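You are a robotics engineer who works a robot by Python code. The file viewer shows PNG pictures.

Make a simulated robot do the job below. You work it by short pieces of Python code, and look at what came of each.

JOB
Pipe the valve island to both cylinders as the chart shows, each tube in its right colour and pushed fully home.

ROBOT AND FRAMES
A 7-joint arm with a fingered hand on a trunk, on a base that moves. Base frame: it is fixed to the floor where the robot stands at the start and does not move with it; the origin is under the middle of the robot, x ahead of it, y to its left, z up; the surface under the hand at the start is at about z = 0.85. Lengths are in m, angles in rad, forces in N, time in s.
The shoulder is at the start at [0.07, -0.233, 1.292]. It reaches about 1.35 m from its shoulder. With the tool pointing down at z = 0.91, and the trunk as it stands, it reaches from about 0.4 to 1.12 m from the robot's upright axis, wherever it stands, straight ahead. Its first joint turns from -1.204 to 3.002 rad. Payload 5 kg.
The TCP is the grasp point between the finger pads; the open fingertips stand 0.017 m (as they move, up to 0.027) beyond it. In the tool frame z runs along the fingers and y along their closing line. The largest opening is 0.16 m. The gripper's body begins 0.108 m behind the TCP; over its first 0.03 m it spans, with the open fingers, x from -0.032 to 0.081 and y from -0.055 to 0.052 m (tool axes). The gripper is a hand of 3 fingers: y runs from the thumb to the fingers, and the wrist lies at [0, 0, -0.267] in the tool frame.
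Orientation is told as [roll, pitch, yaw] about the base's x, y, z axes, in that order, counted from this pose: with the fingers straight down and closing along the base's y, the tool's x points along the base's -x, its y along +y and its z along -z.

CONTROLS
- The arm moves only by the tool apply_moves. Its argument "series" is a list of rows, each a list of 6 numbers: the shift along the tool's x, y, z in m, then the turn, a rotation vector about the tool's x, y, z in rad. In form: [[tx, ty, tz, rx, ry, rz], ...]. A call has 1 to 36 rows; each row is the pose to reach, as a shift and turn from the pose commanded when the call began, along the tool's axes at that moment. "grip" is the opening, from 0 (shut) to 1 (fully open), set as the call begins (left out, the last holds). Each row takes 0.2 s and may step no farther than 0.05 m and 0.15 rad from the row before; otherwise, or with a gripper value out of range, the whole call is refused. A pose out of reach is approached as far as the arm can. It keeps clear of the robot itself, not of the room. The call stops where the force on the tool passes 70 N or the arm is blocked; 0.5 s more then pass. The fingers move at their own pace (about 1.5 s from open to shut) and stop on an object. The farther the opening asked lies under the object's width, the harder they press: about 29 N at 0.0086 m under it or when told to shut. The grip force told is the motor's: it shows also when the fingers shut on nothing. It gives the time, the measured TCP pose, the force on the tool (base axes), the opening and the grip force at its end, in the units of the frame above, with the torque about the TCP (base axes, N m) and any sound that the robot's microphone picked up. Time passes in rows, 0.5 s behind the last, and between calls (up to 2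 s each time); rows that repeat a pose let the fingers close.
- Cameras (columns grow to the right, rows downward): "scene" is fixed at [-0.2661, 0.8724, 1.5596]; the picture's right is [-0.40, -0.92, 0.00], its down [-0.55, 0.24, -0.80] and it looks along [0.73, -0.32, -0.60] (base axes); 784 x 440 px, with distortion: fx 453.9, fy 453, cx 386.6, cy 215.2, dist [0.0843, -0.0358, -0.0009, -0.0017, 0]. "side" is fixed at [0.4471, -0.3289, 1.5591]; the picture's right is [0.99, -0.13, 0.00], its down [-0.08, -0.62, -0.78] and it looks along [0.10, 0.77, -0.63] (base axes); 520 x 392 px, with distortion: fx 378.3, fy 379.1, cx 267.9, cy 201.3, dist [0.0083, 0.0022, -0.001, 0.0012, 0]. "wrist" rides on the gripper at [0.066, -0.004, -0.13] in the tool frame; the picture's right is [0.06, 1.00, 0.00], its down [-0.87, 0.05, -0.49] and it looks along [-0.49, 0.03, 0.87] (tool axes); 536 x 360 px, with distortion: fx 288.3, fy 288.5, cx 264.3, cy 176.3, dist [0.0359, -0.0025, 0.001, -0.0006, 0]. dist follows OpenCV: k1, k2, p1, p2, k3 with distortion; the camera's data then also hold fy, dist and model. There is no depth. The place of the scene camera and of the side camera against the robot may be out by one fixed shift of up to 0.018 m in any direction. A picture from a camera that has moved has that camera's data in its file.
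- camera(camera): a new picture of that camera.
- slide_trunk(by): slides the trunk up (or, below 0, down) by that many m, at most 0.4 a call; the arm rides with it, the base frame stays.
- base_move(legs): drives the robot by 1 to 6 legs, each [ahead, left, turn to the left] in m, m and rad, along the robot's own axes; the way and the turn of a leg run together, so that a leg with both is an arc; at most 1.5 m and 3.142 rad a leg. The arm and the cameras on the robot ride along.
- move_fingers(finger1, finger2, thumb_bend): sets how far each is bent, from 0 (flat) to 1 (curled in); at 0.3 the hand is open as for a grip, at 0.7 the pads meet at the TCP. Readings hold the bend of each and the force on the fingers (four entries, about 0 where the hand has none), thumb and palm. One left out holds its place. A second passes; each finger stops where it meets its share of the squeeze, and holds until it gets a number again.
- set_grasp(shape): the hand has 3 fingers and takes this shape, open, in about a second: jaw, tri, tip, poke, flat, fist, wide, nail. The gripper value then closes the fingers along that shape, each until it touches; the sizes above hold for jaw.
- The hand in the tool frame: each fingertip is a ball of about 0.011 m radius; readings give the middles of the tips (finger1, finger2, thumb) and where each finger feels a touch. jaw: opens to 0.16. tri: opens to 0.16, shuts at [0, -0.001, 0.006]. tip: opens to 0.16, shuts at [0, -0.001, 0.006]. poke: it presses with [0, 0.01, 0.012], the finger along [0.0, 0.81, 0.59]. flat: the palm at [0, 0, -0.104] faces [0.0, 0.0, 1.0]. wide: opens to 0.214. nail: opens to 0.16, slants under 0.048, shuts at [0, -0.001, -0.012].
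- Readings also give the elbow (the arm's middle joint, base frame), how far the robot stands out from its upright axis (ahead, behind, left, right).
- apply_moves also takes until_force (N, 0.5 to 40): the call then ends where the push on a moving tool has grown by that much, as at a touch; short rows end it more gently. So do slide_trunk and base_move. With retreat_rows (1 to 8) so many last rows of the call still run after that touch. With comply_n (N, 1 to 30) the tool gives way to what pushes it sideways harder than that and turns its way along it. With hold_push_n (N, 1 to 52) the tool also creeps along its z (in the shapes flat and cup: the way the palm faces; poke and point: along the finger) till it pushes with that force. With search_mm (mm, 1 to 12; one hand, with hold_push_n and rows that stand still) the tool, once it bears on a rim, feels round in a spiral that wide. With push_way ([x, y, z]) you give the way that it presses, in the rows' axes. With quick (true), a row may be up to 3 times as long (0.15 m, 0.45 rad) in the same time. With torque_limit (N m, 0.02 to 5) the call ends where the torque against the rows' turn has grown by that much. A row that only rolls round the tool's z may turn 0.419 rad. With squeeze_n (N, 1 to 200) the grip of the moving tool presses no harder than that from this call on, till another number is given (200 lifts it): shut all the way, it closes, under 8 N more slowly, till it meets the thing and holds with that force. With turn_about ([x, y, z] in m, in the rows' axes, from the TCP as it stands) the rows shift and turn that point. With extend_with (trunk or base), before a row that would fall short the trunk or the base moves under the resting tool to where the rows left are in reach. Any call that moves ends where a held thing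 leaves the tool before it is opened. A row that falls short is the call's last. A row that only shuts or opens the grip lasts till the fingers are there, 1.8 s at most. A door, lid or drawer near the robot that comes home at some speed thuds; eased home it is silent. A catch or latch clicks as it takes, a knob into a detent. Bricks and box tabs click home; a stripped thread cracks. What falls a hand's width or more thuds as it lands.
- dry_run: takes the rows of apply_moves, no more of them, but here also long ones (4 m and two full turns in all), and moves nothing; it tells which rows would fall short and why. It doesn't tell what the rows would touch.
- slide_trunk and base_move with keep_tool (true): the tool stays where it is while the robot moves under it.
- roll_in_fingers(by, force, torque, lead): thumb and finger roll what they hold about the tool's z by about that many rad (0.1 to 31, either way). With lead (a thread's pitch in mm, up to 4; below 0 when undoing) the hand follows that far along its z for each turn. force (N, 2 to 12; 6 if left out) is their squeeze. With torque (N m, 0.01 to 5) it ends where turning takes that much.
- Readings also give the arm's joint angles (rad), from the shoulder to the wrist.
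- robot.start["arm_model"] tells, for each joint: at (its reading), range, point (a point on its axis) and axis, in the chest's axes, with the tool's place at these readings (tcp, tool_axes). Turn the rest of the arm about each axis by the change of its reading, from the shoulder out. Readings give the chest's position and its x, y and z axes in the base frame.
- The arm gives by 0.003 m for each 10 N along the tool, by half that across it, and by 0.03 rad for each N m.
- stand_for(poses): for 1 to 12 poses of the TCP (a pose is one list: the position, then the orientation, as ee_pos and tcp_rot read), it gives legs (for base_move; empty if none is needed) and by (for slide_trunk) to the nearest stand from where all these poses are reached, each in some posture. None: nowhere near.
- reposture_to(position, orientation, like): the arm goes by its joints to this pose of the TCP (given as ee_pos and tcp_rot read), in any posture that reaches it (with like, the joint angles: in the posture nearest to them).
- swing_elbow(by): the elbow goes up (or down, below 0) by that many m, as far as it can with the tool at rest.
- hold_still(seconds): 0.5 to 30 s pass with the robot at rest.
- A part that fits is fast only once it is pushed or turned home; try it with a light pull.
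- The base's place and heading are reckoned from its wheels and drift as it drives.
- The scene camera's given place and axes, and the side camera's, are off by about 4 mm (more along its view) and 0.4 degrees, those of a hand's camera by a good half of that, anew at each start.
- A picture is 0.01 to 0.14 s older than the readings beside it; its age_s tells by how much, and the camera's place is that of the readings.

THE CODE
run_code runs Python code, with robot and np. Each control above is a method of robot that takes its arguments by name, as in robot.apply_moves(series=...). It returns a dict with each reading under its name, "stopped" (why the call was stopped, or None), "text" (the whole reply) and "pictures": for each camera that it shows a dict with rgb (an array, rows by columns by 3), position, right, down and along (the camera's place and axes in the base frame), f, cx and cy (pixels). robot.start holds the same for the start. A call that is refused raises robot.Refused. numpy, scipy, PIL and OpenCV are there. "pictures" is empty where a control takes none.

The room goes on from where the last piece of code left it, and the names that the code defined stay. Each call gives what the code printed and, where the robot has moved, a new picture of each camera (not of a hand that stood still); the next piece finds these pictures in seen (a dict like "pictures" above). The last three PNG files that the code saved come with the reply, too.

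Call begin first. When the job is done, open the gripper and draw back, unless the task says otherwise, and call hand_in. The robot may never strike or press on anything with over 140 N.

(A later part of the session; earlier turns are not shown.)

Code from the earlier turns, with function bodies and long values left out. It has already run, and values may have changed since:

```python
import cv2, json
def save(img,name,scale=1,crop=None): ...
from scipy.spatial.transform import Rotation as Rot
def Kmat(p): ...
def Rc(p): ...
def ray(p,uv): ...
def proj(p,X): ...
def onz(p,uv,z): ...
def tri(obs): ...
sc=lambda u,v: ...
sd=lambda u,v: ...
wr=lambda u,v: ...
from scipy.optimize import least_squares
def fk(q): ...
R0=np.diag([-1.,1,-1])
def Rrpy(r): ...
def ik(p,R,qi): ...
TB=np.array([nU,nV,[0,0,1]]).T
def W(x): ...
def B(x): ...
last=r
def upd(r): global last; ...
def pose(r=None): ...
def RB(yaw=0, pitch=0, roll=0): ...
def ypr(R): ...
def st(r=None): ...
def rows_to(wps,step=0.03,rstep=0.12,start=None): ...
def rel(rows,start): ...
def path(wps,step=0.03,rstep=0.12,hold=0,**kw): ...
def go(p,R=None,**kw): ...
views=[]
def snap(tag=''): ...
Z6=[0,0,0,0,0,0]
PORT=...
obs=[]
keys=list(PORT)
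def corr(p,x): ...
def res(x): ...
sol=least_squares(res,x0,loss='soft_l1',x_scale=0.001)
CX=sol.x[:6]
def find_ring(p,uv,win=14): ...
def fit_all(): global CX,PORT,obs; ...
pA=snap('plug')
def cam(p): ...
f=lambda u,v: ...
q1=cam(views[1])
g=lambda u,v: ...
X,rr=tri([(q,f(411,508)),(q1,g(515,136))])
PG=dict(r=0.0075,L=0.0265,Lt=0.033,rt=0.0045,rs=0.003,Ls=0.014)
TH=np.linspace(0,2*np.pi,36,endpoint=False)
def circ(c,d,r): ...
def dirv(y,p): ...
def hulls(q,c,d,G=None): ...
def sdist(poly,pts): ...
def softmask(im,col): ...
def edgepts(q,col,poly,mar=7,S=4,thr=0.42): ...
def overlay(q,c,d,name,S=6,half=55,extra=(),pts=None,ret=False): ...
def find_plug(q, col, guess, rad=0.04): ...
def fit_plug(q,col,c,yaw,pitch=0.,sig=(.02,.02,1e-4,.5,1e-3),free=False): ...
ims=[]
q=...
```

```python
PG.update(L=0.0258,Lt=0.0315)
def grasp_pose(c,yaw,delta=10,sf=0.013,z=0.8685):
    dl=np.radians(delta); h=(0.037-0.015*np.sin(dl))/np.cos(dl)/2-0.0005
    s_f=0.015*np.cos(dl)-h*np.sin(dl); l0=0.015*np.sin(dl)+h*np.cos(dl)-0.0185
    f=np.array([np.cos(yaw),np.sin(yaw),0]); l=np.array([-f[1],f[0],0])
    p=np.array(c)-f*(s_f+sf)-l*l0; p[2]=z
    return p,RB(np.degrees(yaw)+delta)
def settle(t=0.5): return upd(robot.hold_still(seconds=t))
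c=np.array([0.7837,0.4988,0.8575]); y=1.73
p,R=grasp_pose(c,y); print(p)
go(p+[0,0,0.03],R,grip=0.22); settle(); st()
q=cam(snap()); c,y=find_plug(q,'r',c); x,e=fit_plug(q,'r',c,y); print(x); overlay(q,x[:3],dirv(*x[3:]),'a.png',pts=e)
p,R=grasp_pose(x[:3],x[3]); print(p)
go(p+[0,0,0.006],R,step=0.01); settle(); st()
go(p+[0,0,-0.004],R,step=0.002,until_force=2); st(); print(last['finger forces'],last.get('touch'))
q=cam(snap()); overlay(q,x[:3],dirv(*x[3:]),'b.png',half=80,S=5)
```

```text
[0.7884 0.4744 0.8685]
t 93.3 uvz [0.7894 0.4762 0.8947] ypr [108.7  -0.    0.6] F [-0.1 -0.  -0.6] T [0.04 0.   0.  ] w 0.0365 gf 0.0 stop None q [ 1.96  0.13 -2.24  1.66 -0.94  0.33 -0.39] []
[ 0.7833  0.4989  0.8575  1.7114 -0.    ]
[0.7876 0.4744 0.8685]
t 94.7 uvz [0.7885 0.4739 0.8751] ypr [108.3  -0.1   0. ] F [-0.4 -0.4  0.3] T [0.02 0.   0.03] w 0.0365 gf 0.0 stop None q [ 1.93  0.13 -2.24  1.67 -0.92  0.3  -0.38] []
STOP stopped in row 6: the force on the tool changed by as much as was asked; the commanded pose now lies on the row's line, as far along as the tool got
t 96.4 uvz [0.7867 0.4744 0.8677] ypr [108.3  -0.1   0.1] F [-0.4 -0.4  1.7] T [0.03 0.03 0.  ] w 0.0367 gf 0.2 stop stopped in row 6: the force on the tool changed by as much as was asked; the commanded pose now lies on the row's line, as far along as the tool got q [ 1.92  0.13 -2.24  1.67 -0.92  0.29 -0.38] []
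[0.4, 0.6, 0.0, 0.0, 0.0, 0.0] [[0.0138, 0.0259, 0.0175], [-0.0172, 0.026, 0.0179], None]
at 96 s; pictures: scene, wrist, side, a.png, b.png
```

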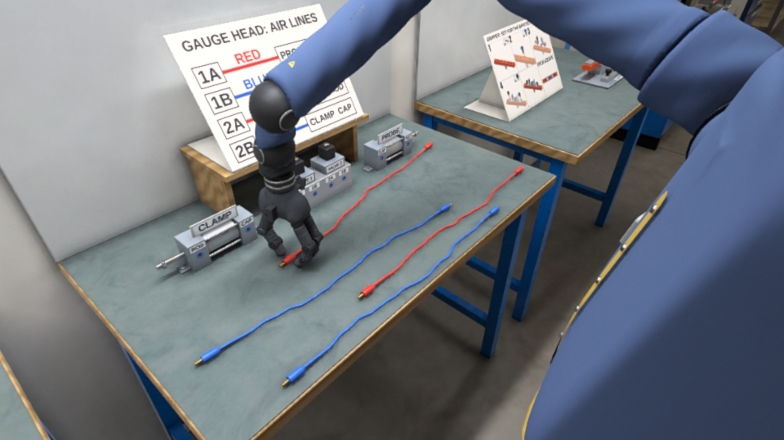

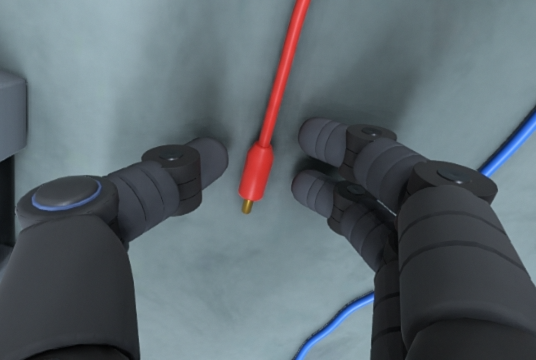

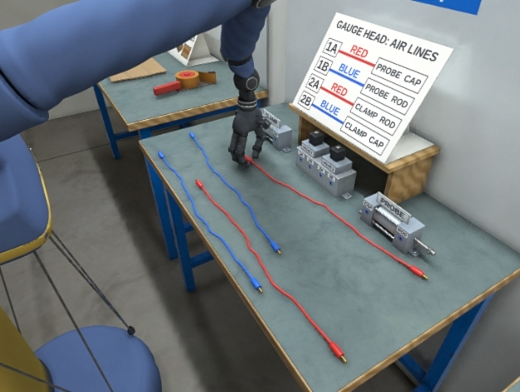

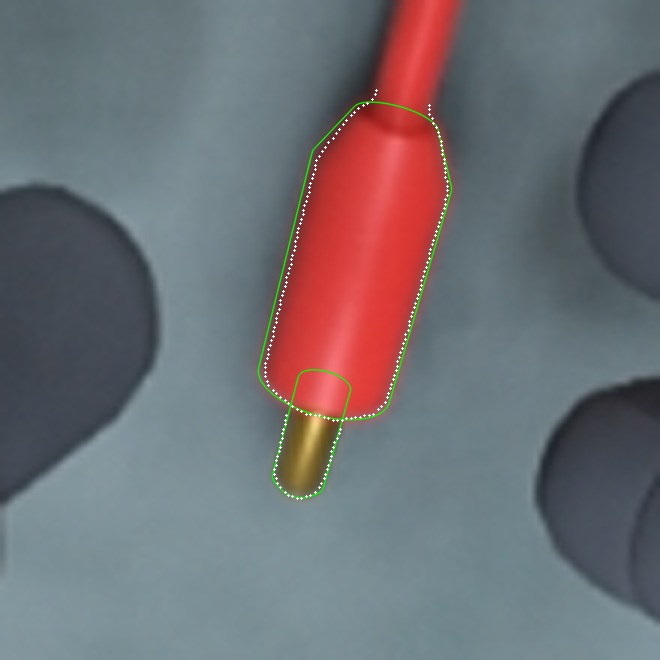

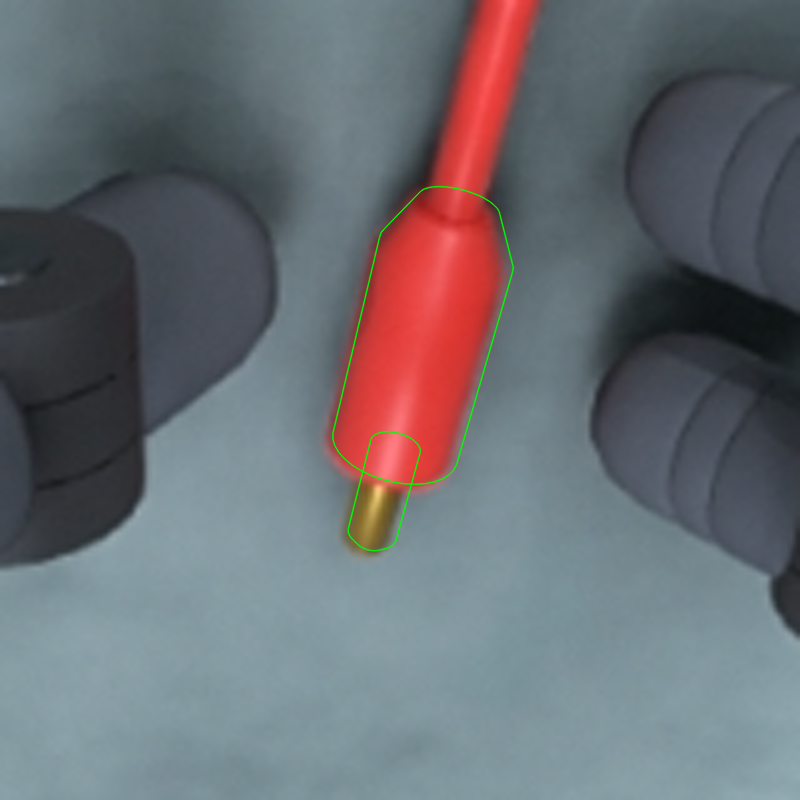

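```python
def nudge(d,**kw):
    p,R=pose(); d=R.T@W(d); n=max(1,int(np.ceil(np.linalg.norm(d)/kw.pop('step',0.02)))); h=kw.pop('hold',0)
    rows=[list(map(float,np.r_[d*i/n,0,0,0])) for i in range(1,n+1)]; rows+=[rows[-1]]*h
    return upd(robot.apply_moves(series=rows,**kw))
def fing():
    print(' bend',last['bend'],'ff',last['finger forces'],'tips',last['fingertips'],'touch',last.get('touch'))
nudge([0,0,0.001]); st()
upd(robot.apply_moves(series=[Z6]*3,grip=0.0,squeeze_n=6)); settle(1); st(); fing()
q=cam(snap()); overlay(q,x[:3],dirv(*x[3:]),'a.png',half=80,S=5)
```

```text
t 97.0 uvz [0.7849 0.4725 0.869 ] ypr [108.3  -0.1   0. ] F [-0.5 -0.9 -0.6] T [ 0.01 -0.    0.  ] w 0.0342 gf 0.1 stop None q [ 1.92  0.13 -2.24  1.67 -0.92  0.29 -0.38] []
t 99.8 uvz [0.7857 0.474  0.8713] ypr [108.3   0.1   0. ] F [ 0.4 -0.1  2.2] T [ 0.   -0.02 -0.03] w 0.0029 gf 4.8 stop None q [ 1.92  0.13 -2.24  1.67 -0.92  0.29 -0.38] []
 bend [0.7, 0.68, 0.68] ff [0.2, 3.5, 0.0, 0.0, 6.1, 0.0] tips [[0.0156, 0.0088, 0.0065], [-0.0157, 0.0136, 0.0065], [0.0006, -0.0158, 0.005]] touch [None, [-0.0148, 0.0061, 0.0098], [-0.0006, -0.0078, 0.0088]]
at 100 s; pictures: scene, wrist, side, a.png
```

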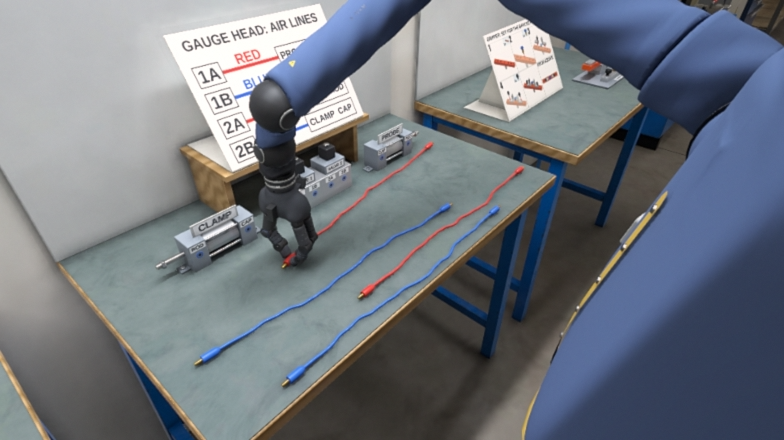

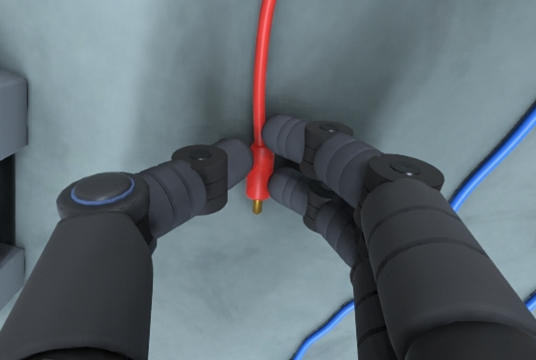

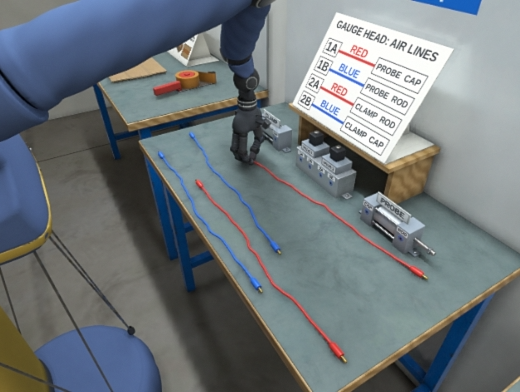

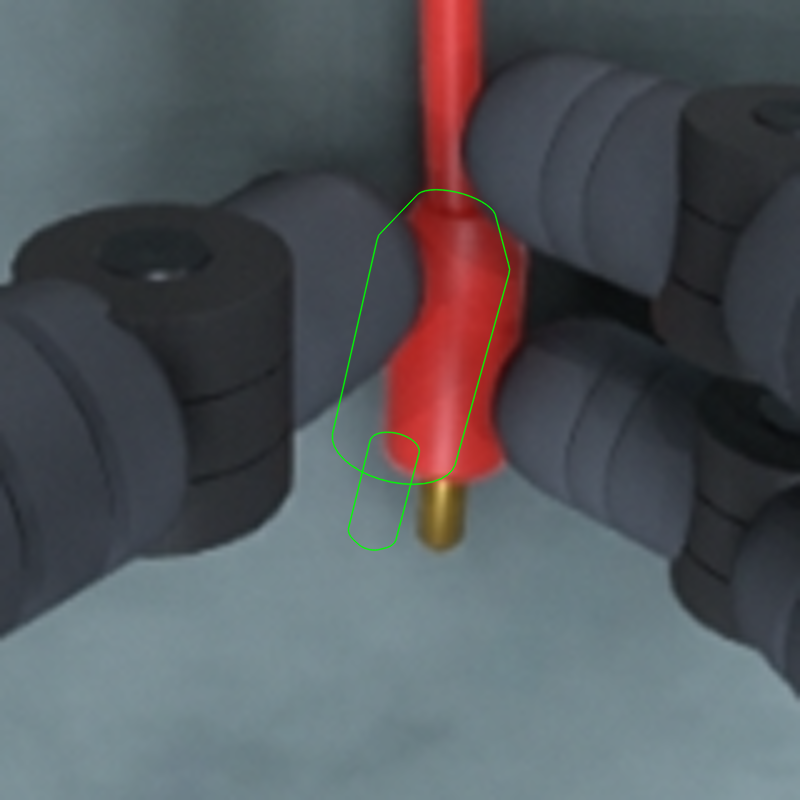

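```python
def in_tool(q,c,d):
    # use the camera's own pose to get the tool frame (same noise)
    Rt=Rc(q)@RCT.T; pt=q['position']-Rt@PCT
    return Rt.T@(W(c)-pt),Rt.T@W(d)
# mean camera-in-tool from all views
PCT=np.mean([v['tcp'][1].T@(cam(v)['position']-v['tcp'][0]) for v in views],0)
RCT=Rot.from_matrix([v['tcp'][1].T@Rc(cam(v)) for v in views]).mean().as_matrix(); print(PCT,RCT)
x1,e=fit_plug(q,'r',x[:3]+[-0.004,0,0],np.radians(108)); print(x1,in_tool(q,x1[:3],dirv(*x1[3:])))
overlay(q,x1[:3],dirv(*x1[3:]),'a.png',pts=e)
nudge([0,0,0.02],step=0.005); settle(); st(); fing()
q=cam(snap()); overlay(q,x1[:3]+[0,0,0.02],dirv(*x1[3:]),'b.png')
sv=robot.camera(camera='scene')['pictures']['scene']; save(sv['rgb'],'c.png',8,(250,215,340,285))
```

```text
[ 0.0671 -0.0029 -0.1317] [[ 0.061  -0.8689 -0.4912]
 [ 0.9981  0.0526  0.0308]
 [-0.0009 -0.4922  0.8705]]
[ 0.7777  0.4966  0.8575  1.8991 -0.    ] (array([-0.0257, -0.001 ,  0.0125]), array([-0.9999,  0.0091, -0.002 ]))
t 101.3 uvz [0.7863 0.4736 0.8896] ypr [108.3  -0.1   0. ] F [-0.9 -0.5 -0.5] T [ 0.01 -0.    0.04] w 0.0029 gf 4.9 stop None q [ 1.95  0.14 -2.23  1.68 -0.94  0.3  -0.38] []
 bend [0.7, 0.68, 0.68] ff [0.0, 2.5, 0.0, 0.0, 5.5, 0.0] tips [[0.0156, 0.0088, 0.0065], [-0.0157, 0.0136, 0.0065], [0.0006, -0.0158, 0.005]] touch [None, [-0.0147, 0.0061, 0.0096], [0.0003, -0.0066, 0.0091]]
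at 101 s; pictures: scene, wrist, side, a.png, b.png, c.png
```

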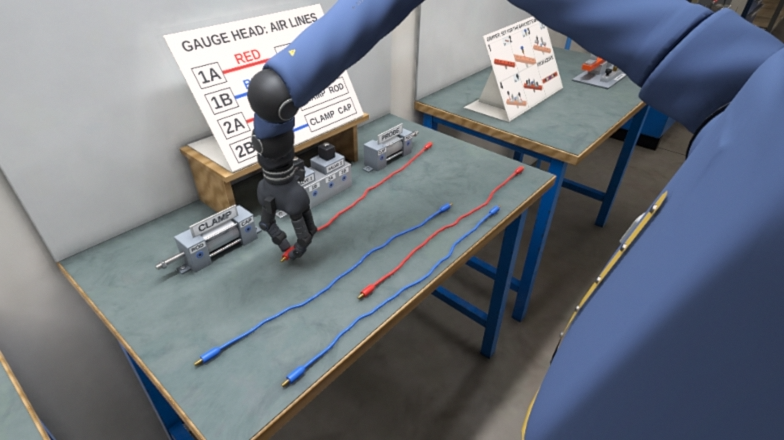

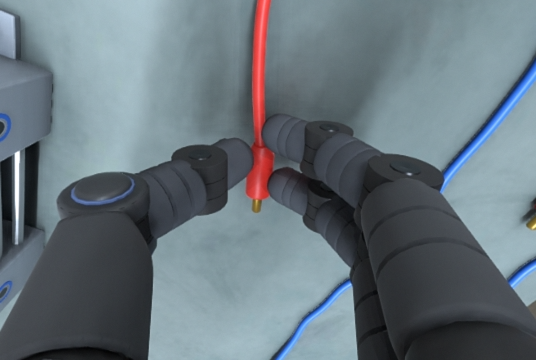

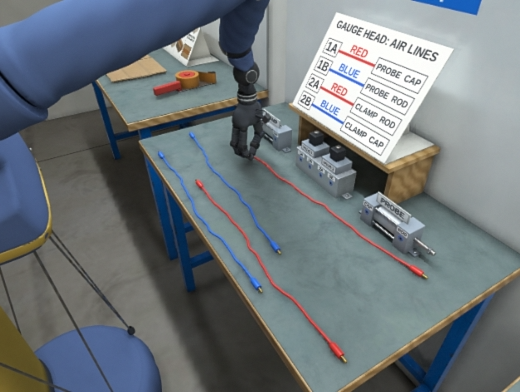

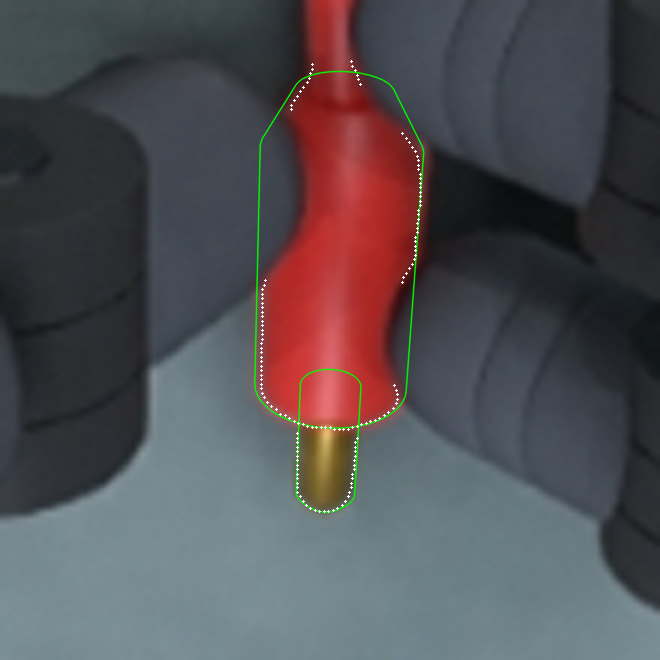

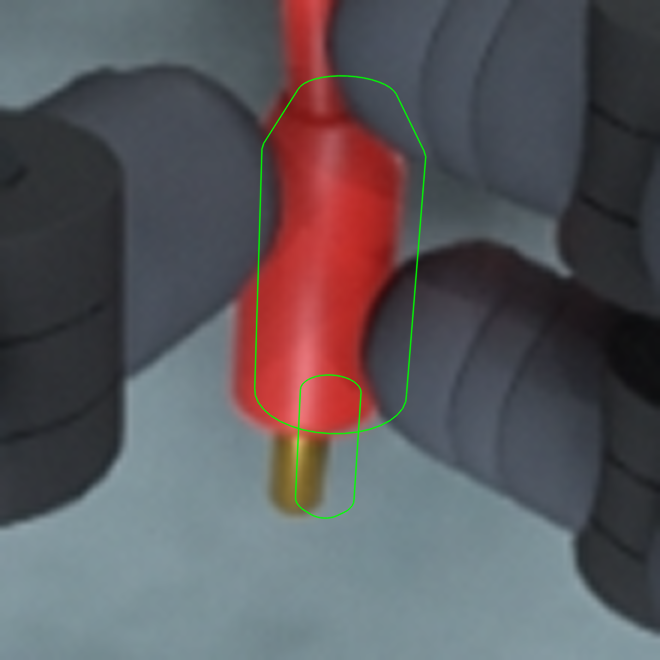

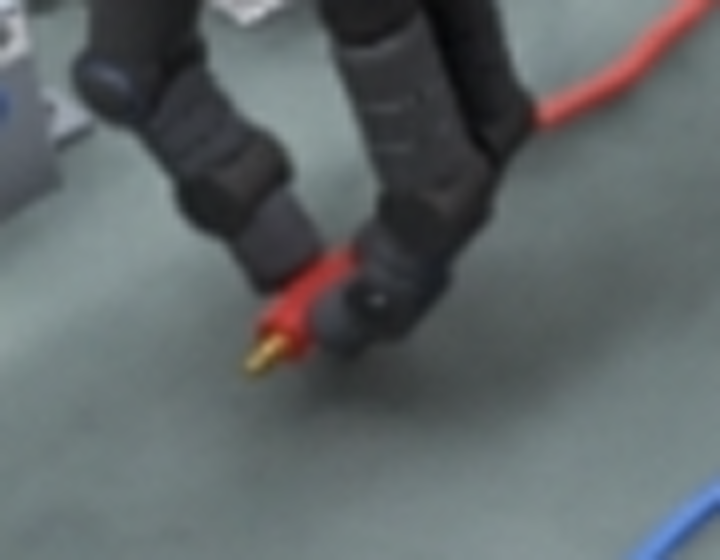

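```python
nudge([0,0,-0.012],step=0.005)
def tool_cam(p):
    # the picture's camera, expressed so that "bench" coordinates are tool coordinates turned upright (x ahead, y left, z up)
    q=dict(p); Rq=TB@R0@RCT; q['position']=TB@R0@PCT; q['right'],q['down'],q['along']=Rq.T; return q
def held(col,prior=None,name=None,sig=(.02,.02,.0015,.3,.1),p=None):
    p=p or snap(); q=tool_cam(p)
    prior=np.array([0.0257,-0.001,-0.0125,0,0]) if prior is None else prior
    x,e=fit_plug(q,col,prior[:3],prior[3],prior[4],sig=sig)
    im=overlay(q,x[:3],dirv(*x[3:]),'',pts=e,ret=True,half=45)
    if name: save(im,name)
    print(' held face',np.round(x[:3]*1000,1),'yaw,pitch',np.round(np.degrees(x[3:]),1),'tip',np.round(1000*(x[:3]+dirv(*x[3:])*.014),1))
    return x,im
ims=[]
for sq in [6,12,20]:
    upd(robot.apply_moves(series=[Z6]*3,grip=0.0,squeeze_n=sq)); settle(1); st(); fing()
    h,im=held('r'); ims.append(im)
save(np.hstack(ims),'a.png')
```

```text
t 104.0 uvz [0.7846 0.4731 0.8793] ypr [108.3  -0.1   0. ] F [0.6 0.2 0. ] T [-0.   -0.01 -0.05] w 0.0029 gf 4.4 stop None q [ 1.93  0.14 -2.23  1.68 -0.93  0.29 -0.38] []
 bend [0.7, 0.68, 0.68] ff [0.1, 2.5, 0.0, 0.0, 5.6, 0.1] tips [[0.0156, 0.0088, 0.0065], [-0.0157, 0.0136, 0.0065], [0.0006, -0.0158, 0.005]] touch [None, [-0.015, 0.0058, 0.0103], [0.0004, -0.0067, 0.0092]]
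 held face [ 27.2  -1.2 -15.6] yaw,pitch [-1.  -1.7] tip [ 41.2  -1.5 -16.1]
t 105.7 uvz [0.7846 0.4731 0.8793] ypr [108.3  -0.1   0. ] F [-0.5  0.8  0.6] T [-0.02  0.02  0.03] w 0.0029 gf 4.5 stop None q [ 1.93  0.14 -2.23  1.68 -0.93  0.29 -0.38] []
 bend [0.7, 0.68, 0.68] ff [0.1, 2.4, 0.1, 0.0, 5.5, 0.1] tips [[0.0156, 0.0088, 0.0065], [-0.0157, 0.0136, 0.0065], [0.0006, -0.0158, 0.005]] touch [None, [-0.0155, 0.0053, 0.0099], [0.0, -0.007, 0.009]]
 held face [ 27.2  -1.3 -15.6] yaw,pitch [-0.9 -1.6] tip [ 41.2  -1.5 -16. ]
t 107.4 uvz [0.7846 0.4731 0.8793] ypr [108.3  -0.1   0. ] F [-0.   0.2  0. ] T [-0.03  0.01 -0.01] w 0.0029 gf 5.0 stop None q [ 1.93  0.14 -2.23  1.68 -0.93  0.29 -0.38] []
 bend [0.7, 0.68, 0.68] ff [0.1, 2.5, 0.0, 0.0, 5.5, 0.0] tips [[0.0156, 0.0088, 0.0065], [-0.0157, 0.0136, 0.0065], [0.0006, -0.0158, 0.005]] touch [None, [-0.0151, 0.0069, 0.0099], [-0.0001, -0.0076, 0.0093]]
 held face [ 27.2  -1.3 -15.7] yaw,pitch [-1.  -1.3] tip [ 41.2  -1.5 -16. ]
at 107 s; pictures: scene, wrist, side, a.png
```

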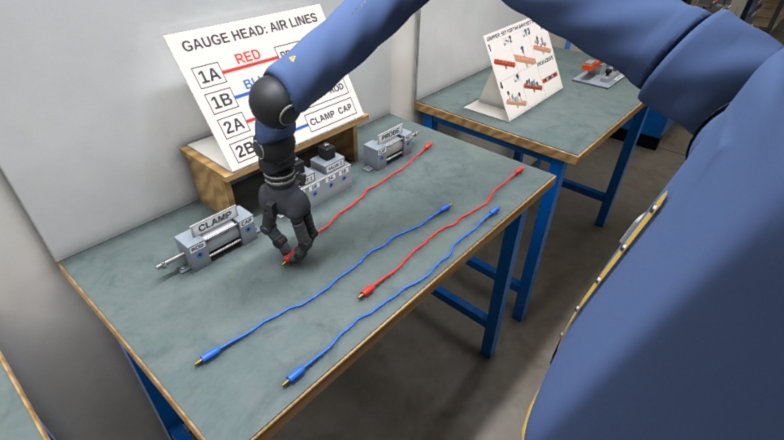

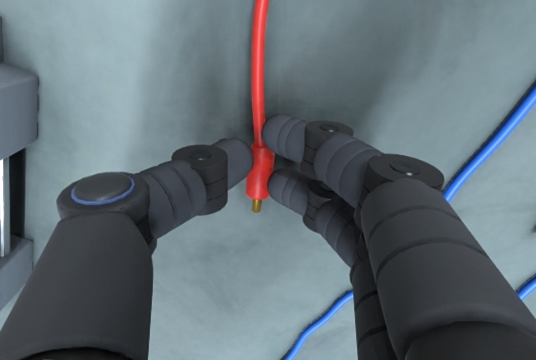

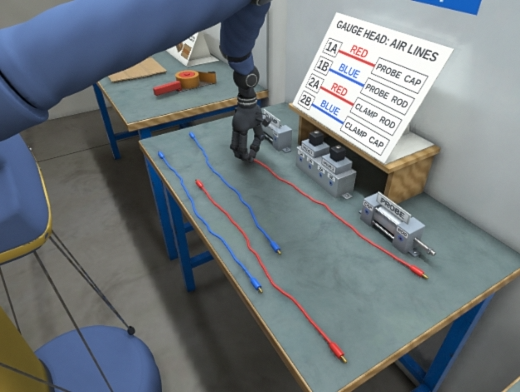

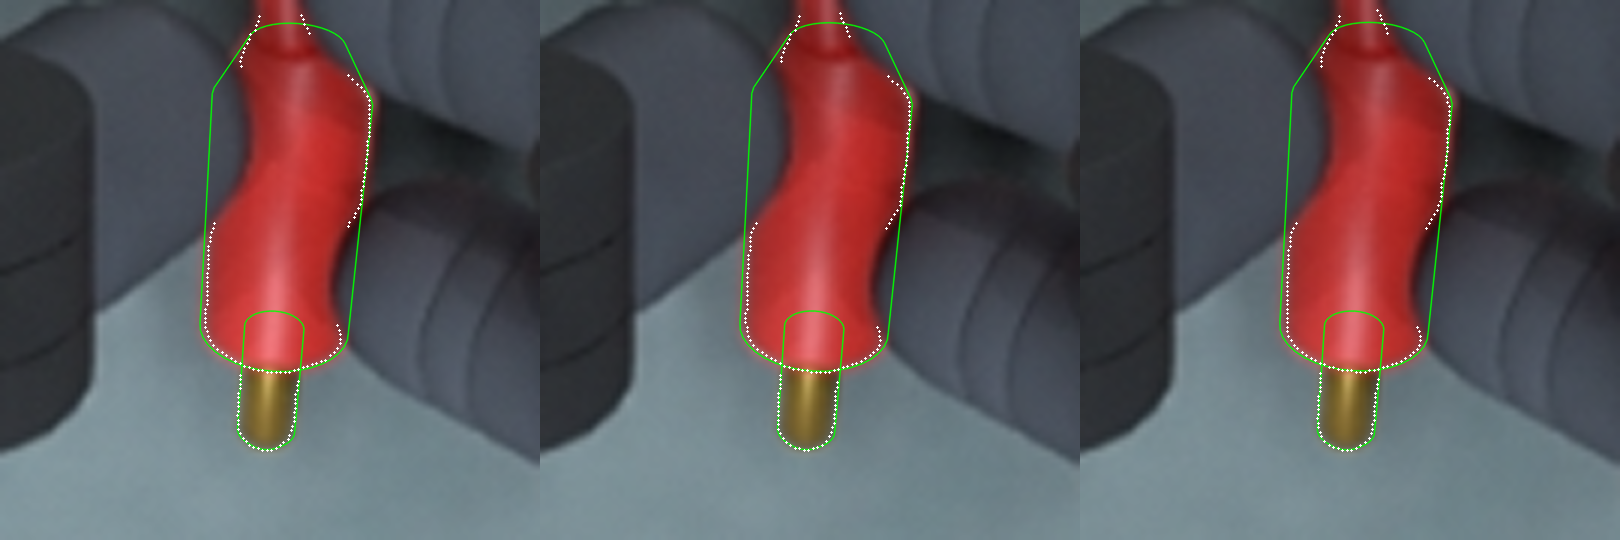

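```python
nudge([0,0,-0.012],step=0.002,until_force=2); st()
upd(robot.apply_moves(series=[Z6]*3,grip=0.2)); nudge([0,0,0.02]); settle(); st()
q=cam(snap()); c,y=find_plug(q,'r',x1[:3]); x,e=fit_plug(q,'r',c,y); print(x)
def grasp_pose(c,yaw,ahead=0.027,delta=0,z=0.8685):
    f=np.array([np.cos(yaw),np.sin(yaw),0]); l=np.array([-f[1],f[0],0])
    p=np.array(c)-f*ahead+l*0.0005; p[2]=z
    return p,RB(np.degrees(yaw)+delta)
p,R=grasp_pose(x[:3],x[3],0.027)
go(p+[0,0,0.005],R,step=0.01); settle(); st()
nudge([0,0,-0.008],step=0.002,until_force=2); st()
upd(robot.apply_moves(series=[Z6]*3,hold_push_n=4)); st(); fing()
upd(robot.apply_moves(series=[Z6]*8,grip=0.0,squeeze_n=25,hold_push_n=4)); st(); fing()
settle(1); st(); fing()
h,im=held('r',name='a.png',prior=np.array([.027,0,-(pose()[0][2]-.8575),0,0]),sig=(.02,.02,1e-4,.3,.001))
```

```text
t 109.1 uvz [0.7852 0.474  0.8694] ypr [108.3   0.1   0. ] F [-0.6 -0.7  0.9] T [ 0.02  0.06 -0.02] w 0.0029 gf 4.4 stop stopped in row 6: the force on the tool changed by as much as was asked; the commanded pose now lies on the row's line, as far along as the tool got q [ 1.92  0.14 -2.24  1.67 -0.93  0.28 -0.38] []
t 111.8 uvz [0.7846 0.4718 0.8888] ypr [108.3  -0.1   0. ] F [1.4 0.6 0.7] T [-0.02  0.03 -0.01] w 0.0316 gf 0.0 stop None q [ 1.95  0.14 -2.22  1.68 -0.95  0.3  -0.38] []
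[ 0.7796  0.5008  0.8575  1.8618 -0.    ]
t 113.2 uvz [0.7884 0.4761 0.8737] ypr [106.4   0.2  -0.4] F [ 0.3 -0.1  0. ] T [-0.02 -0.   -0.05] w 0.0316 gf 0.0 stop None q [ 1.92  0.14 -2.22  1.67 -0.94  0.28 -0.36] []
t 114.6 uvz [0.7892 0.4771 0.8692] ypr [106.4   0.2  -0.4] F [-0.9  0.7  0.8] T [-0.02 -0.01  0.02] w 0.0318 gf 0.2 stop stopped in row 4: the force on the tool changed by as much as was asked; the commanded pose now lies on the row's line, as far along as the tool got q [ 1.91  0.14 -2.22  1.66 -0.94  0.28 -0.36] []
t 115.5 uvz [0.7889 0.4772 0.8692] ypr [106.4   0.2  -0.3] F [-0.2 -0.1  4.7] T [-0.1   0.08  0.  ] w 0.0324 gf 0.0 stop None q [ 1.91  0.14 -2.22  1.66 -0.94  0.28 -0.36] []
 bend [0.62, 0.62, 0.62] ff [3.8, 0.0, 0.1, 0.0, 0.0, 0.1] tips [[0.0149, 0.0258, 0.0058], [-0.0154, 0.0264, 0.0061], [0.0008, -0.0286, 0.0048]] touch [[0.0166, 0.0257, 0.0186], None, None]
t 117.6 uvz [0.7888 0.4768 0.869 ] ypr [106.4   0.2  -0.4] F [-0.1 -0.4  2.4] T [-0.    0.01  0.02] w 0.0062 gf 15.9 stop None q [ 1.91  0.14 -2.22  1.66 -0.94  0.28 -0.36] []
 bend [0.71, 0.69, 0.68] ff [5.1, 8.3, 0.0, 0.1, 16.2, 0.0] tips [[0.0148, 0.0092, 0.0067], [-0.0155, 0.0143, 0.0062], [0.0001, -0.0148, 0.0041]] touch [[0.01, 0.0046, 0.0103], [-0.015, 0.0064, 0.0088], [-0.0001, -0.0068, 0.0092]]
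t 118.7 uvz [0.7887 0.4769 0.8696] ypr [106.4   0.2  -0.4] F [0.4 0.  2.8] T [-0.    0.01 -0.03] w 0.0051 gf 4.7 stop None q [ 1.91  0.14 -2.22  1.66 -0.94  0.28 -0.36] []
 bend [0.7, 0.68, 0.68] ff [2.6, 2.5, 0.0, 0.0, 5.8, 0.0] tips [[0.0152, 0.0094, 0.0071], [-0.0155, 0.0143, 0.0062], [-0.0003, -0.0154, 0.0042]] touch [[0.0122, 0.0051, 0.0128], [-0.0152, 0.0058, 0.009], [0.0, -0.0077, 0.0089]]
 held face [ 24.   -0.9 -12.1] yaw,pitch [-0. -0.] tip [ 38.   -0.9 -12.1]
at 119 s; pictures: scene, wrist, side, a.png
```

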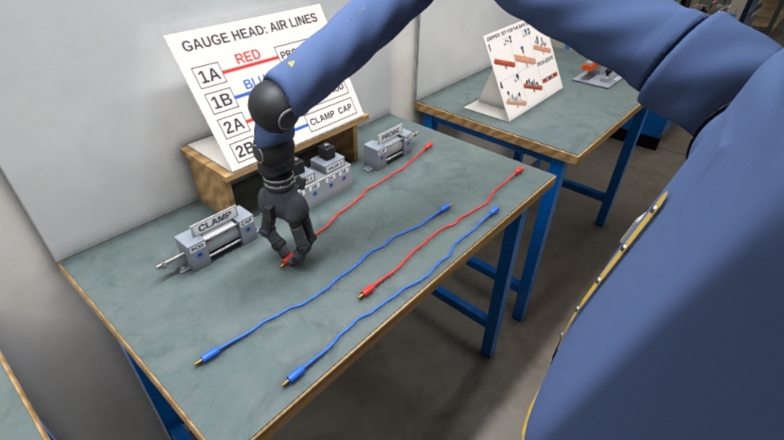

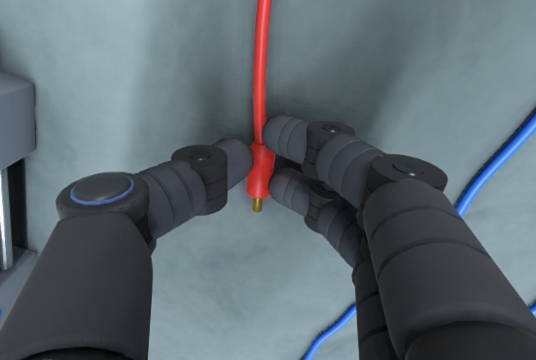

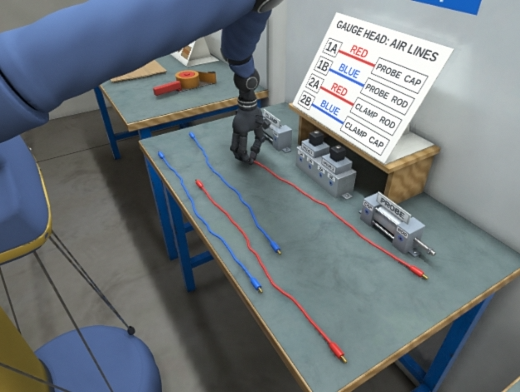

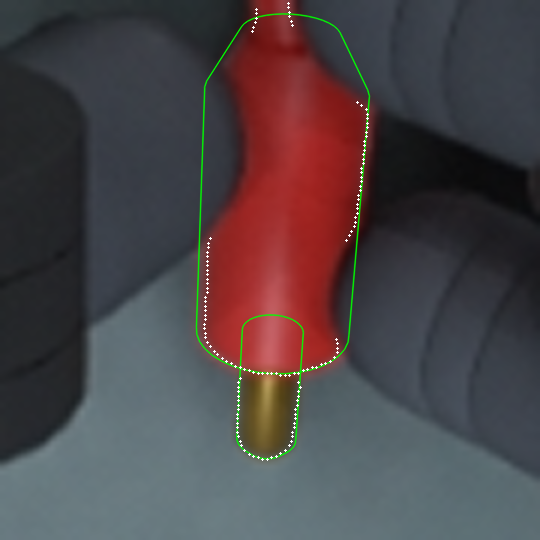

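```python
upd(robot.apply_moves(series=[Z6]*3,grip=0.2)); nudge([0,0,0.035]); st()
p,R=pose(); go(B(p)+[-0.03,0,0.0]); upd(robot.set_grasp(shape='nail')); upd(robot.apply_moves(series=[Z6],grip=0.18)); settle(); go(B(p)+[0,0,-0.025]); settle(); st(); fing()
q=cam(snap()); c,y=find_plug(q,'r',x[:3]); x,e=fit_plug(q,'r',c,y); print(x)
p,R=grasp_pose(x[:3],x[3],0.027,z=0.862)
go(p,R,step=0.01); settle(); st()
nudge([0,0,-0.02],step=0.002,until_force=2); st(); fing()
save(snap()['rgb'],'b.png',2)
upd(robot.apply_moves(series=[Z6]*3,hold_push_n=3)); st(); fing()
upd(robot.apply_moves(series=[Z6]*8,grip=0.0,squeeze_n=8,hold_push_n=3)); st(); fing()
settle(1); st(); fing()
h,im=held('r',name='a.png',prior=np.array([.027,0,-(pose()[0][2]-.8575),0,0]),sig=(.02,.02,1e-4,.3,.001))
```

```text
t 121.3 uvz [0.7887 0.4757 0.9037] ypr [106.4   0.3  -0.4] F [ 0.5 -0.1 -0.5] T [0.05 0.01 0.03] w 0.0323 gf 0.0 stop None q [ 1.95  0.16 -2.2   1.68 -0.97  0.31 -0.36] []
t 128.6 uvz [0.7898 0.4756 0.8786] ypr [106.4   0.3  -0.3] F [-0.2  0.8 -0.4] T [-0.01  0.    0.  ] w 0.0291 gf 0.0 stop None q [ 1.92  0.15 -2.21  1.67 -0.95  0.28 -0.36] []
 bend [0.68, 0.68, 0.53] ff [0.0, 0.0, 0.0, 0.0, 0.0, 0.0] tips [[0.0159, 0.0251, -0.0121], [-0.0148, 0.0252, -0.012], [-0.0001, -0.0263, -0.013]] touch None
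[0.7835 0.5017 0.8575 1.7703 0.    ]
t 129.9 uvz [0.7862 0.4751 0.8609] ypr [101.4  -0.1  -0.1] F [ 0.6 -0.2 -0.5] T [-0.01 -0.06 -0.01] w 0.0291 gf 0.0 stop None q [ 1.89  0.14 -2.21  1.66 -0.96  0.26 -0.28] []
t 132.3 uvz [0.787  0.4745 0.8487] ypr [101.4  -0.1  -0.2] F [ 0.2 -0.1  0.5] T [-0.02 -0.   -0.01] w 0.0291 gf 0.1 stop stopped in row 9: the force on the tool changed by as much as was asked; the commanded pose now lies on the row's line, as far along as the tool got q [ 1.88  0.14 -2.21  1.65 -0.96  0.25 -0.28] []
 bend [0.68, 0.68, 0.53] ff [0.2, 0.2, 0.0, 0.1, 0.8, 0.0] tips [[0.0159, 0.0251, -0.0121], [-0.0148, 0.0252, -0.012], [-0.0009, -0.0259, -0.0125]] touch [None, None, [-0.0003, -0.0253, -0.0006]]
t 133.4 uvz [0.7867 0.4741 0.8487] ypr [101.4  -0.1  -0.2] F [1.  1.8 3.9] T [ 0.03 -0.03 -0.01] w 0.0291 gf 0.0 stop None q [ 1.88  0.14 -2.21  1.65 -0.96  0.25 -0.28] []
 bend [0.68, 0.68, 0.53] ff [0.6, 1.4, 0.0, 0.1, 1.4, 0.0] tips [[0.0159, 0.0251, -0.0121], [-0.015, 0.0231, -0.0116], [0.0004, -0.0265, -0.0128]] touch [[0.014, 0.0188, -0.001], [-0.0167, 0.0185, -0.0018], [-0.0006, -0.0258, -0.0011]]
t 135.5 uvz [0.7867 0.4742 0.8491] ypr [101.4  -0.1  -0.1] F [0.2 0.4 1.6] T [-0.04 -0.02  0.03] w 0.0057 gf 7.7 stop None q [ 1.88  0.14 -2.21  1.65 -0.96  0.25 -0.28] []
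 bend [0.75, 0.72, 0.58] ff [2.0, 2.9, 0.1, 0.0, 7.0, 0.0] tips [[0.0151, 0.0071, -0.0106], [-0.0156, 0.0144, -0.0125], [-0.0003, -0.0177, -0.0133]] touch [[0.0114, 0.0039, -0.0053], [-0.0162, 0.0064, -0.0101], [0.0007, -0.0089, -0.0113]]
t 136.5 uvz [0.7875 0.474  0.849 ] ypr [101.4  -0.1  -0.1] F [ 0.  -0.1  1.2] T [-0.02  0.01 -0.02] w 0.0054 gf 7.8 stop None q [ 1.88  0.14 -2.21  1.65 -0.96  0.25 -0.28] []
 bend [0.75, 0.73, 0.58] ff [2.8, 3.2, 0.1, 0.1, 8.0, 0.0] tips [[0.0151, 0.0071, -0.0106], [-0.0156, 0.0144, -0.0125], [-0.0003, -0.0177, -0.0133]] touch [[0.013, 0.0051, -0.0053], [-0.0158, 0.0072, -0.0108], [0.0001, -0.0086, -0.0104]]
 held face [25.4  0.5  8.5] yaw,pitch [3.1 0. ] tip [39.4  1.3  8.5]
at 136 s; pictures: scene, wrist, side, b.png, a.png
```

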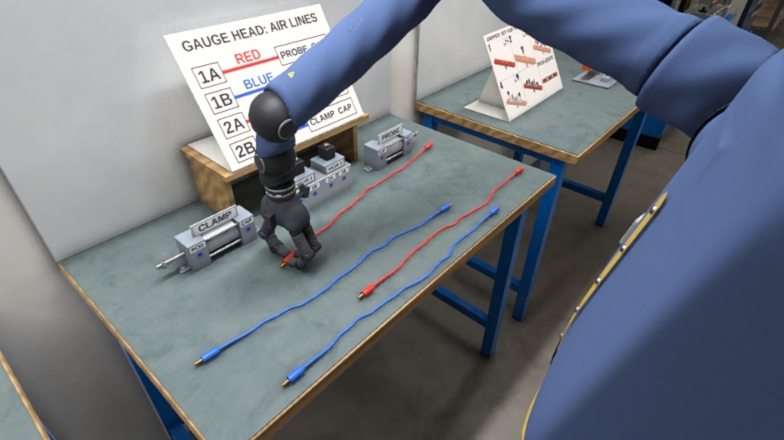

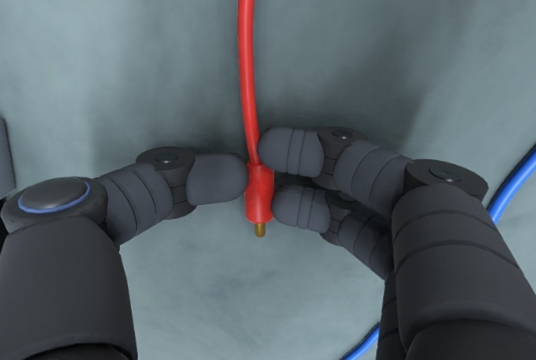

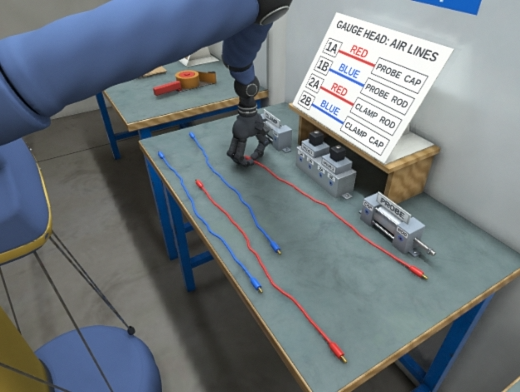

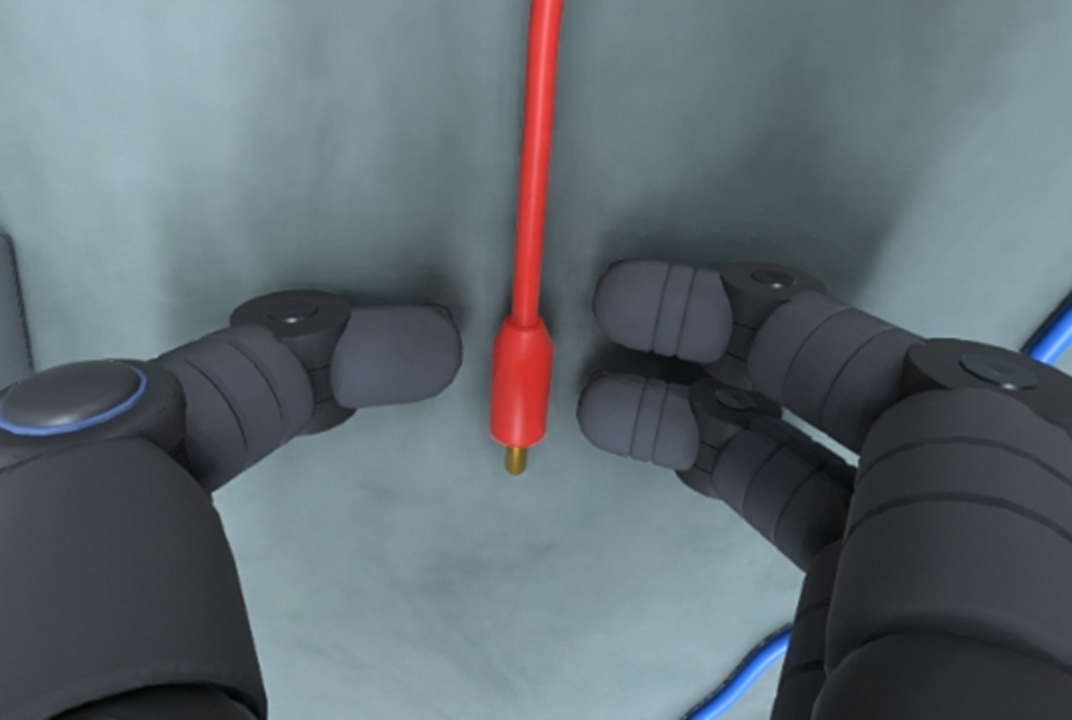

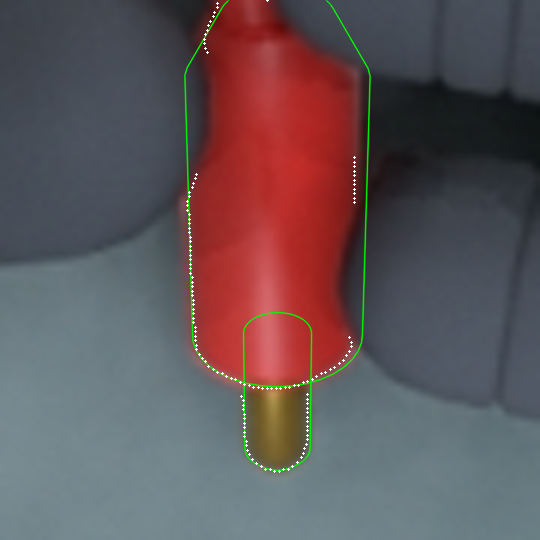

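```python
def softmask(im,col):
    im=im.astype(np.float32);R,G,Bl=im[...,0],im[...,1],im[...,2]
    if col=='r': return (R-np.maximum(G,Bl)+15)/125
    if col=='b': return (Bl-R-20)/120*((Bl-G)>20)
    return (np.minimum(R,G)-Bl+12)/60*((R-G)<70)
nudge([0,0,0.008],step=0.004); settle(); st(); fing()
pr=np.array([.0254,0,.0085,0,0]); ims=[]
for sq in [8,15,29]:
    upd(robot.apply_moves(series=[Z6]*3,grip=0.0,squeeze_n=sq)); settle(2); st(); fing()
    h,im=held('r',prior=pr,sig=(.02,.02,1e-4,.3,.1)); ims.append(im)
save(np.hstack(ims),'a.png')
sv=robot.camera(camera='scene')['pictures']['scene']; save(sv['rgb'],'c.png',8,(250,215,340,285))
```

```text
t 137.7 uvz [0.7894 0.4738 0.8566] ypr [101.4  -0.1  -0.1] F [0.2 0.8 0.2] T [0.02 0.05 0.  ] w 0.0053 gf 7.4 stop None q [ 1.88  0.14 -2.21  1.65 -0.96  0.26 -0.28] []
 bend [0.75, 0.73, 0.58] ff [1.1, 2.9, 0.0, 0.0, 7.4, 0.0] tips [[0.0151, 0.0071, -0.0106], [-0.0156, 0.0144, -0.0125], [-0.0003, -0.0177, -0.0133]] touch [[0.0067, 0.0021, -0.0103], [-0.0161, 0.007, -0.0099], [0.0007, -0.0088, -0.0109]]
t 140.3 uvz [0.7894 0.4738 0.8566] ypr [101.4  -0.1  -0.1] F [-0.1 -0.9  0.5] T [ 0.05 -0.02 -0.05] w 0.0053 gf 8.2 stop None q [ 1.88  0.14 -2.21  1.65 -0.96  0.26 -0.28] []
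 bend [0.75, 0.73, 0.58] ff [1.1, 3.0, 0.0, 0.0, 7.4, 0.0] tips [[0.0151, 0.0071, -0.0106], [-0.0156, 0.0144, -0.0125], [-0.0003, -0.0177, -0.0133]] touch [[0.0064, 0.0023, -0.0105], [-0.016, 0.0065, -0.0104], [0.0006, -0.0087, -0.011]]
 held face [25.9  0.2  8.5] yaw,pitch [3.7 0. ] tip [39.9  1.1  8.5]
t 143.0 uvz [0.7894 0.4737 0.8565] ypr [101.4  -0.1  -0.1] F [-0.1 -0.9 -0.1] T [ 0.    0.   -0.03] w 0.004 gf 15.2 stop None q [ 1.88  0.14 -2.21  1.65 -0.96  0.26 -0.28] []
 bend [0.75, 0.73, 0.58] ff [1.7, 6.1, 0.0, 0.1, 13.4, 0.1] tips [[0.0151, 0.0071, -0.0106], [-0.0153, 0.0139, -0.012], [0.0001, -0.0172, -0.0139]] touch [[0.0069, 0.0028, -0.01], [-0.0151, 0.0063, -0.0115], [-0.0001, -0.0085, -0.0101]]
 held face [26.2 -0.5  8.5] yaw,pitch [ 0.4 -1.2] tip [40.2 -0.5  8.2]
t 145.7 uvz [0.7893 0.4738 0.8564] ypr [101.4  -0.1  -0.1] F [-0.3 -1.1 -0.5] T [-0.02  0.01 -0.02] w 0.0026 gf 28.6 stop None q [ 1.88  0.14 -2.21  1.65 -0.96  0.26 -0.28] []
 bend [0.76, 0.73, 0.59] ff [2.3, 13.1, 0.1, 0.1, 25.1, 0.0] tips [[0.0153, 0.0054, -0.0115], [-0.0153, 0.0139, -0.012], [0.0, -0.0154, -0.0145]] touch [[0.0066, 0.0045, -0.011], [-0.0157, 0.0055, -0.0106], [0.0007, -0.007, -0.0122]]
 held face [26.3 -1.1  8.5] yaw,pitch [-2.9 -2.1] tip [40.3 -1.8  8. ]
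at 146 s; pictures: scene, wrist, side, a.png, c.png
```

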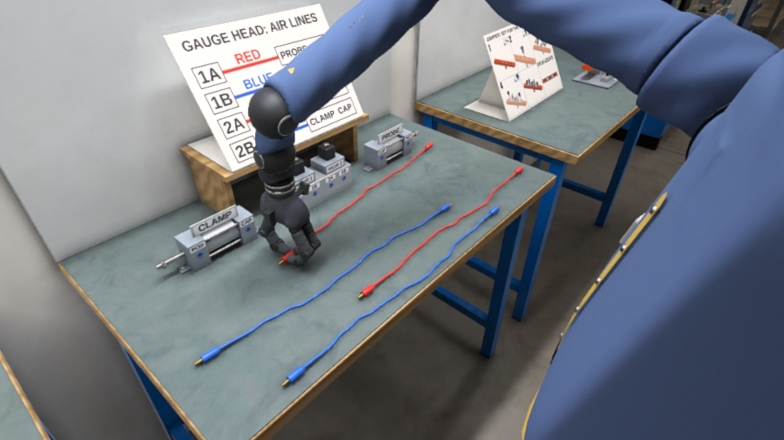

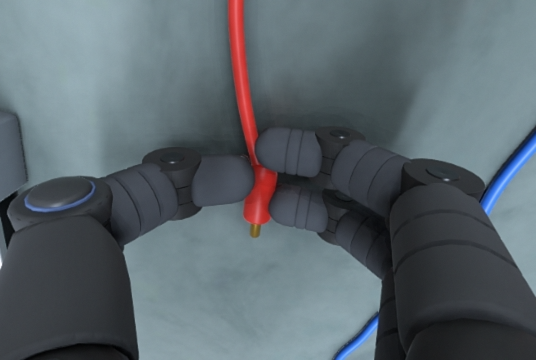

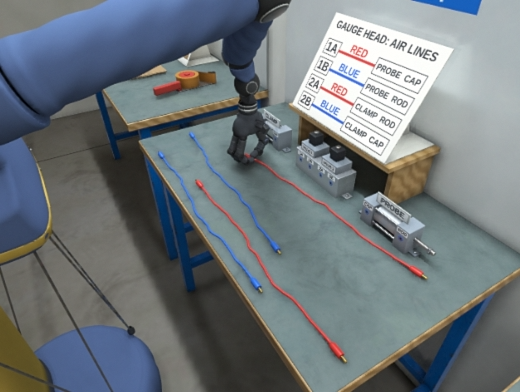

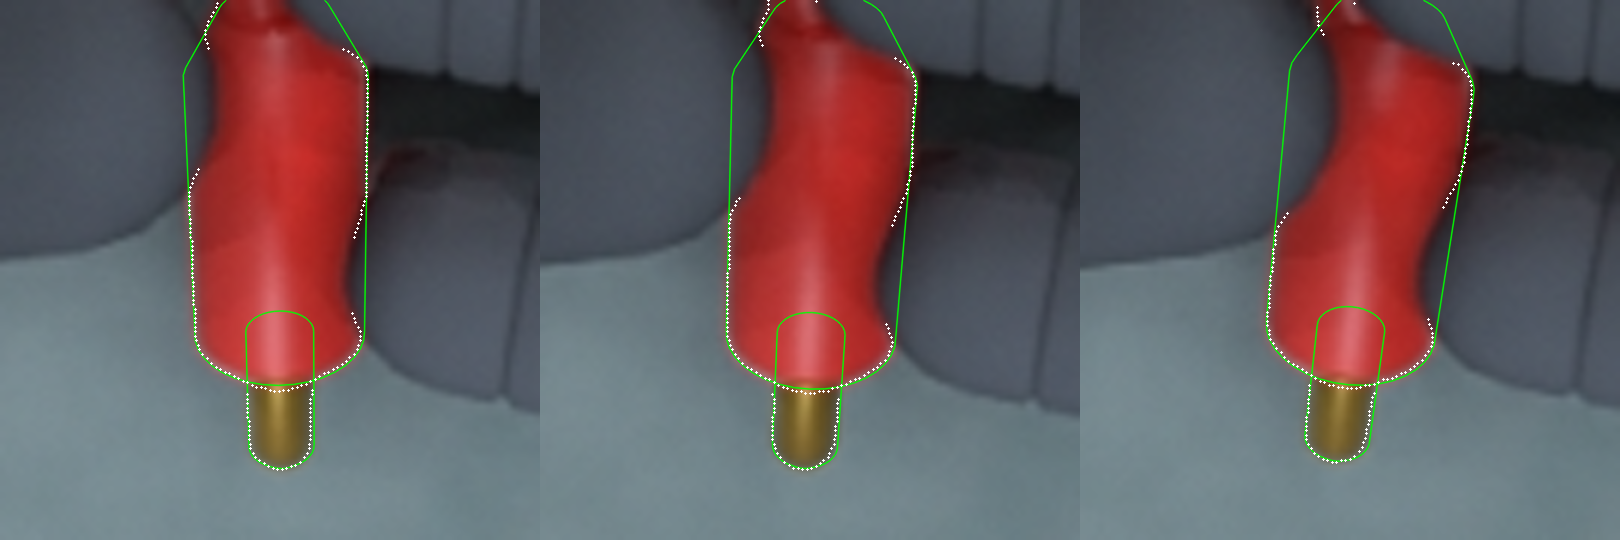

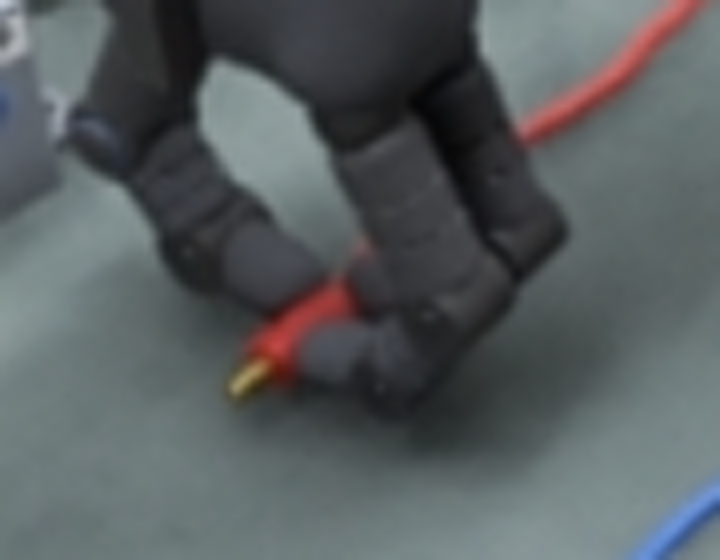

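```python
upd(robot.apply_moves(series=[Z6]*2,grip=0.0,squeeze_n=18))
path([([0.78,0.47,0.95],RB(95)),([0.62,0.42,1.08],RB(60)),([0.50,0.40,1.14],RB(45))],step=0.02); settle(); st(); fing()
h,im=held('r',prior=np.array([.0262,-.001,.0085,0,0]),sig=(.02,.02,1e-4,.3,.1),name='a.png')
```

```text
t 152.5 uvz [0.499  0.4016 1.1404] ypr [45.  -0.2 -0.2] F [-1.8 -0.2 -0.1] T [ 0.04  0.01 -0.02] w 0.0021 gf 17.9 stop None q [ 2.25  0.44 -1.77  2.37 -1.19  0.49  1.17] []
 bend [0.75, 0.73, 0.59] ff [2.1, 8.9, 0.1, 0.1, 18.1, 0.1] tips [[0.0147, 0.0058, -0.0113], [-0.0153, 0.0139, -0.012], [0.0004, -0.0153, -0.0137]] touch [[0.0066, 0.0041, -0.0097], [-0.0148, 0.006, -0.0095], [0.0003, -0.007, -0.0112]]
 held face [25.9 -1.4  8.5] yaw,pitch [-2.1 -1.2] tip [39.9 -1.9  8.2]
at 153 s; pictures: scene, wrist, side, a.png
```

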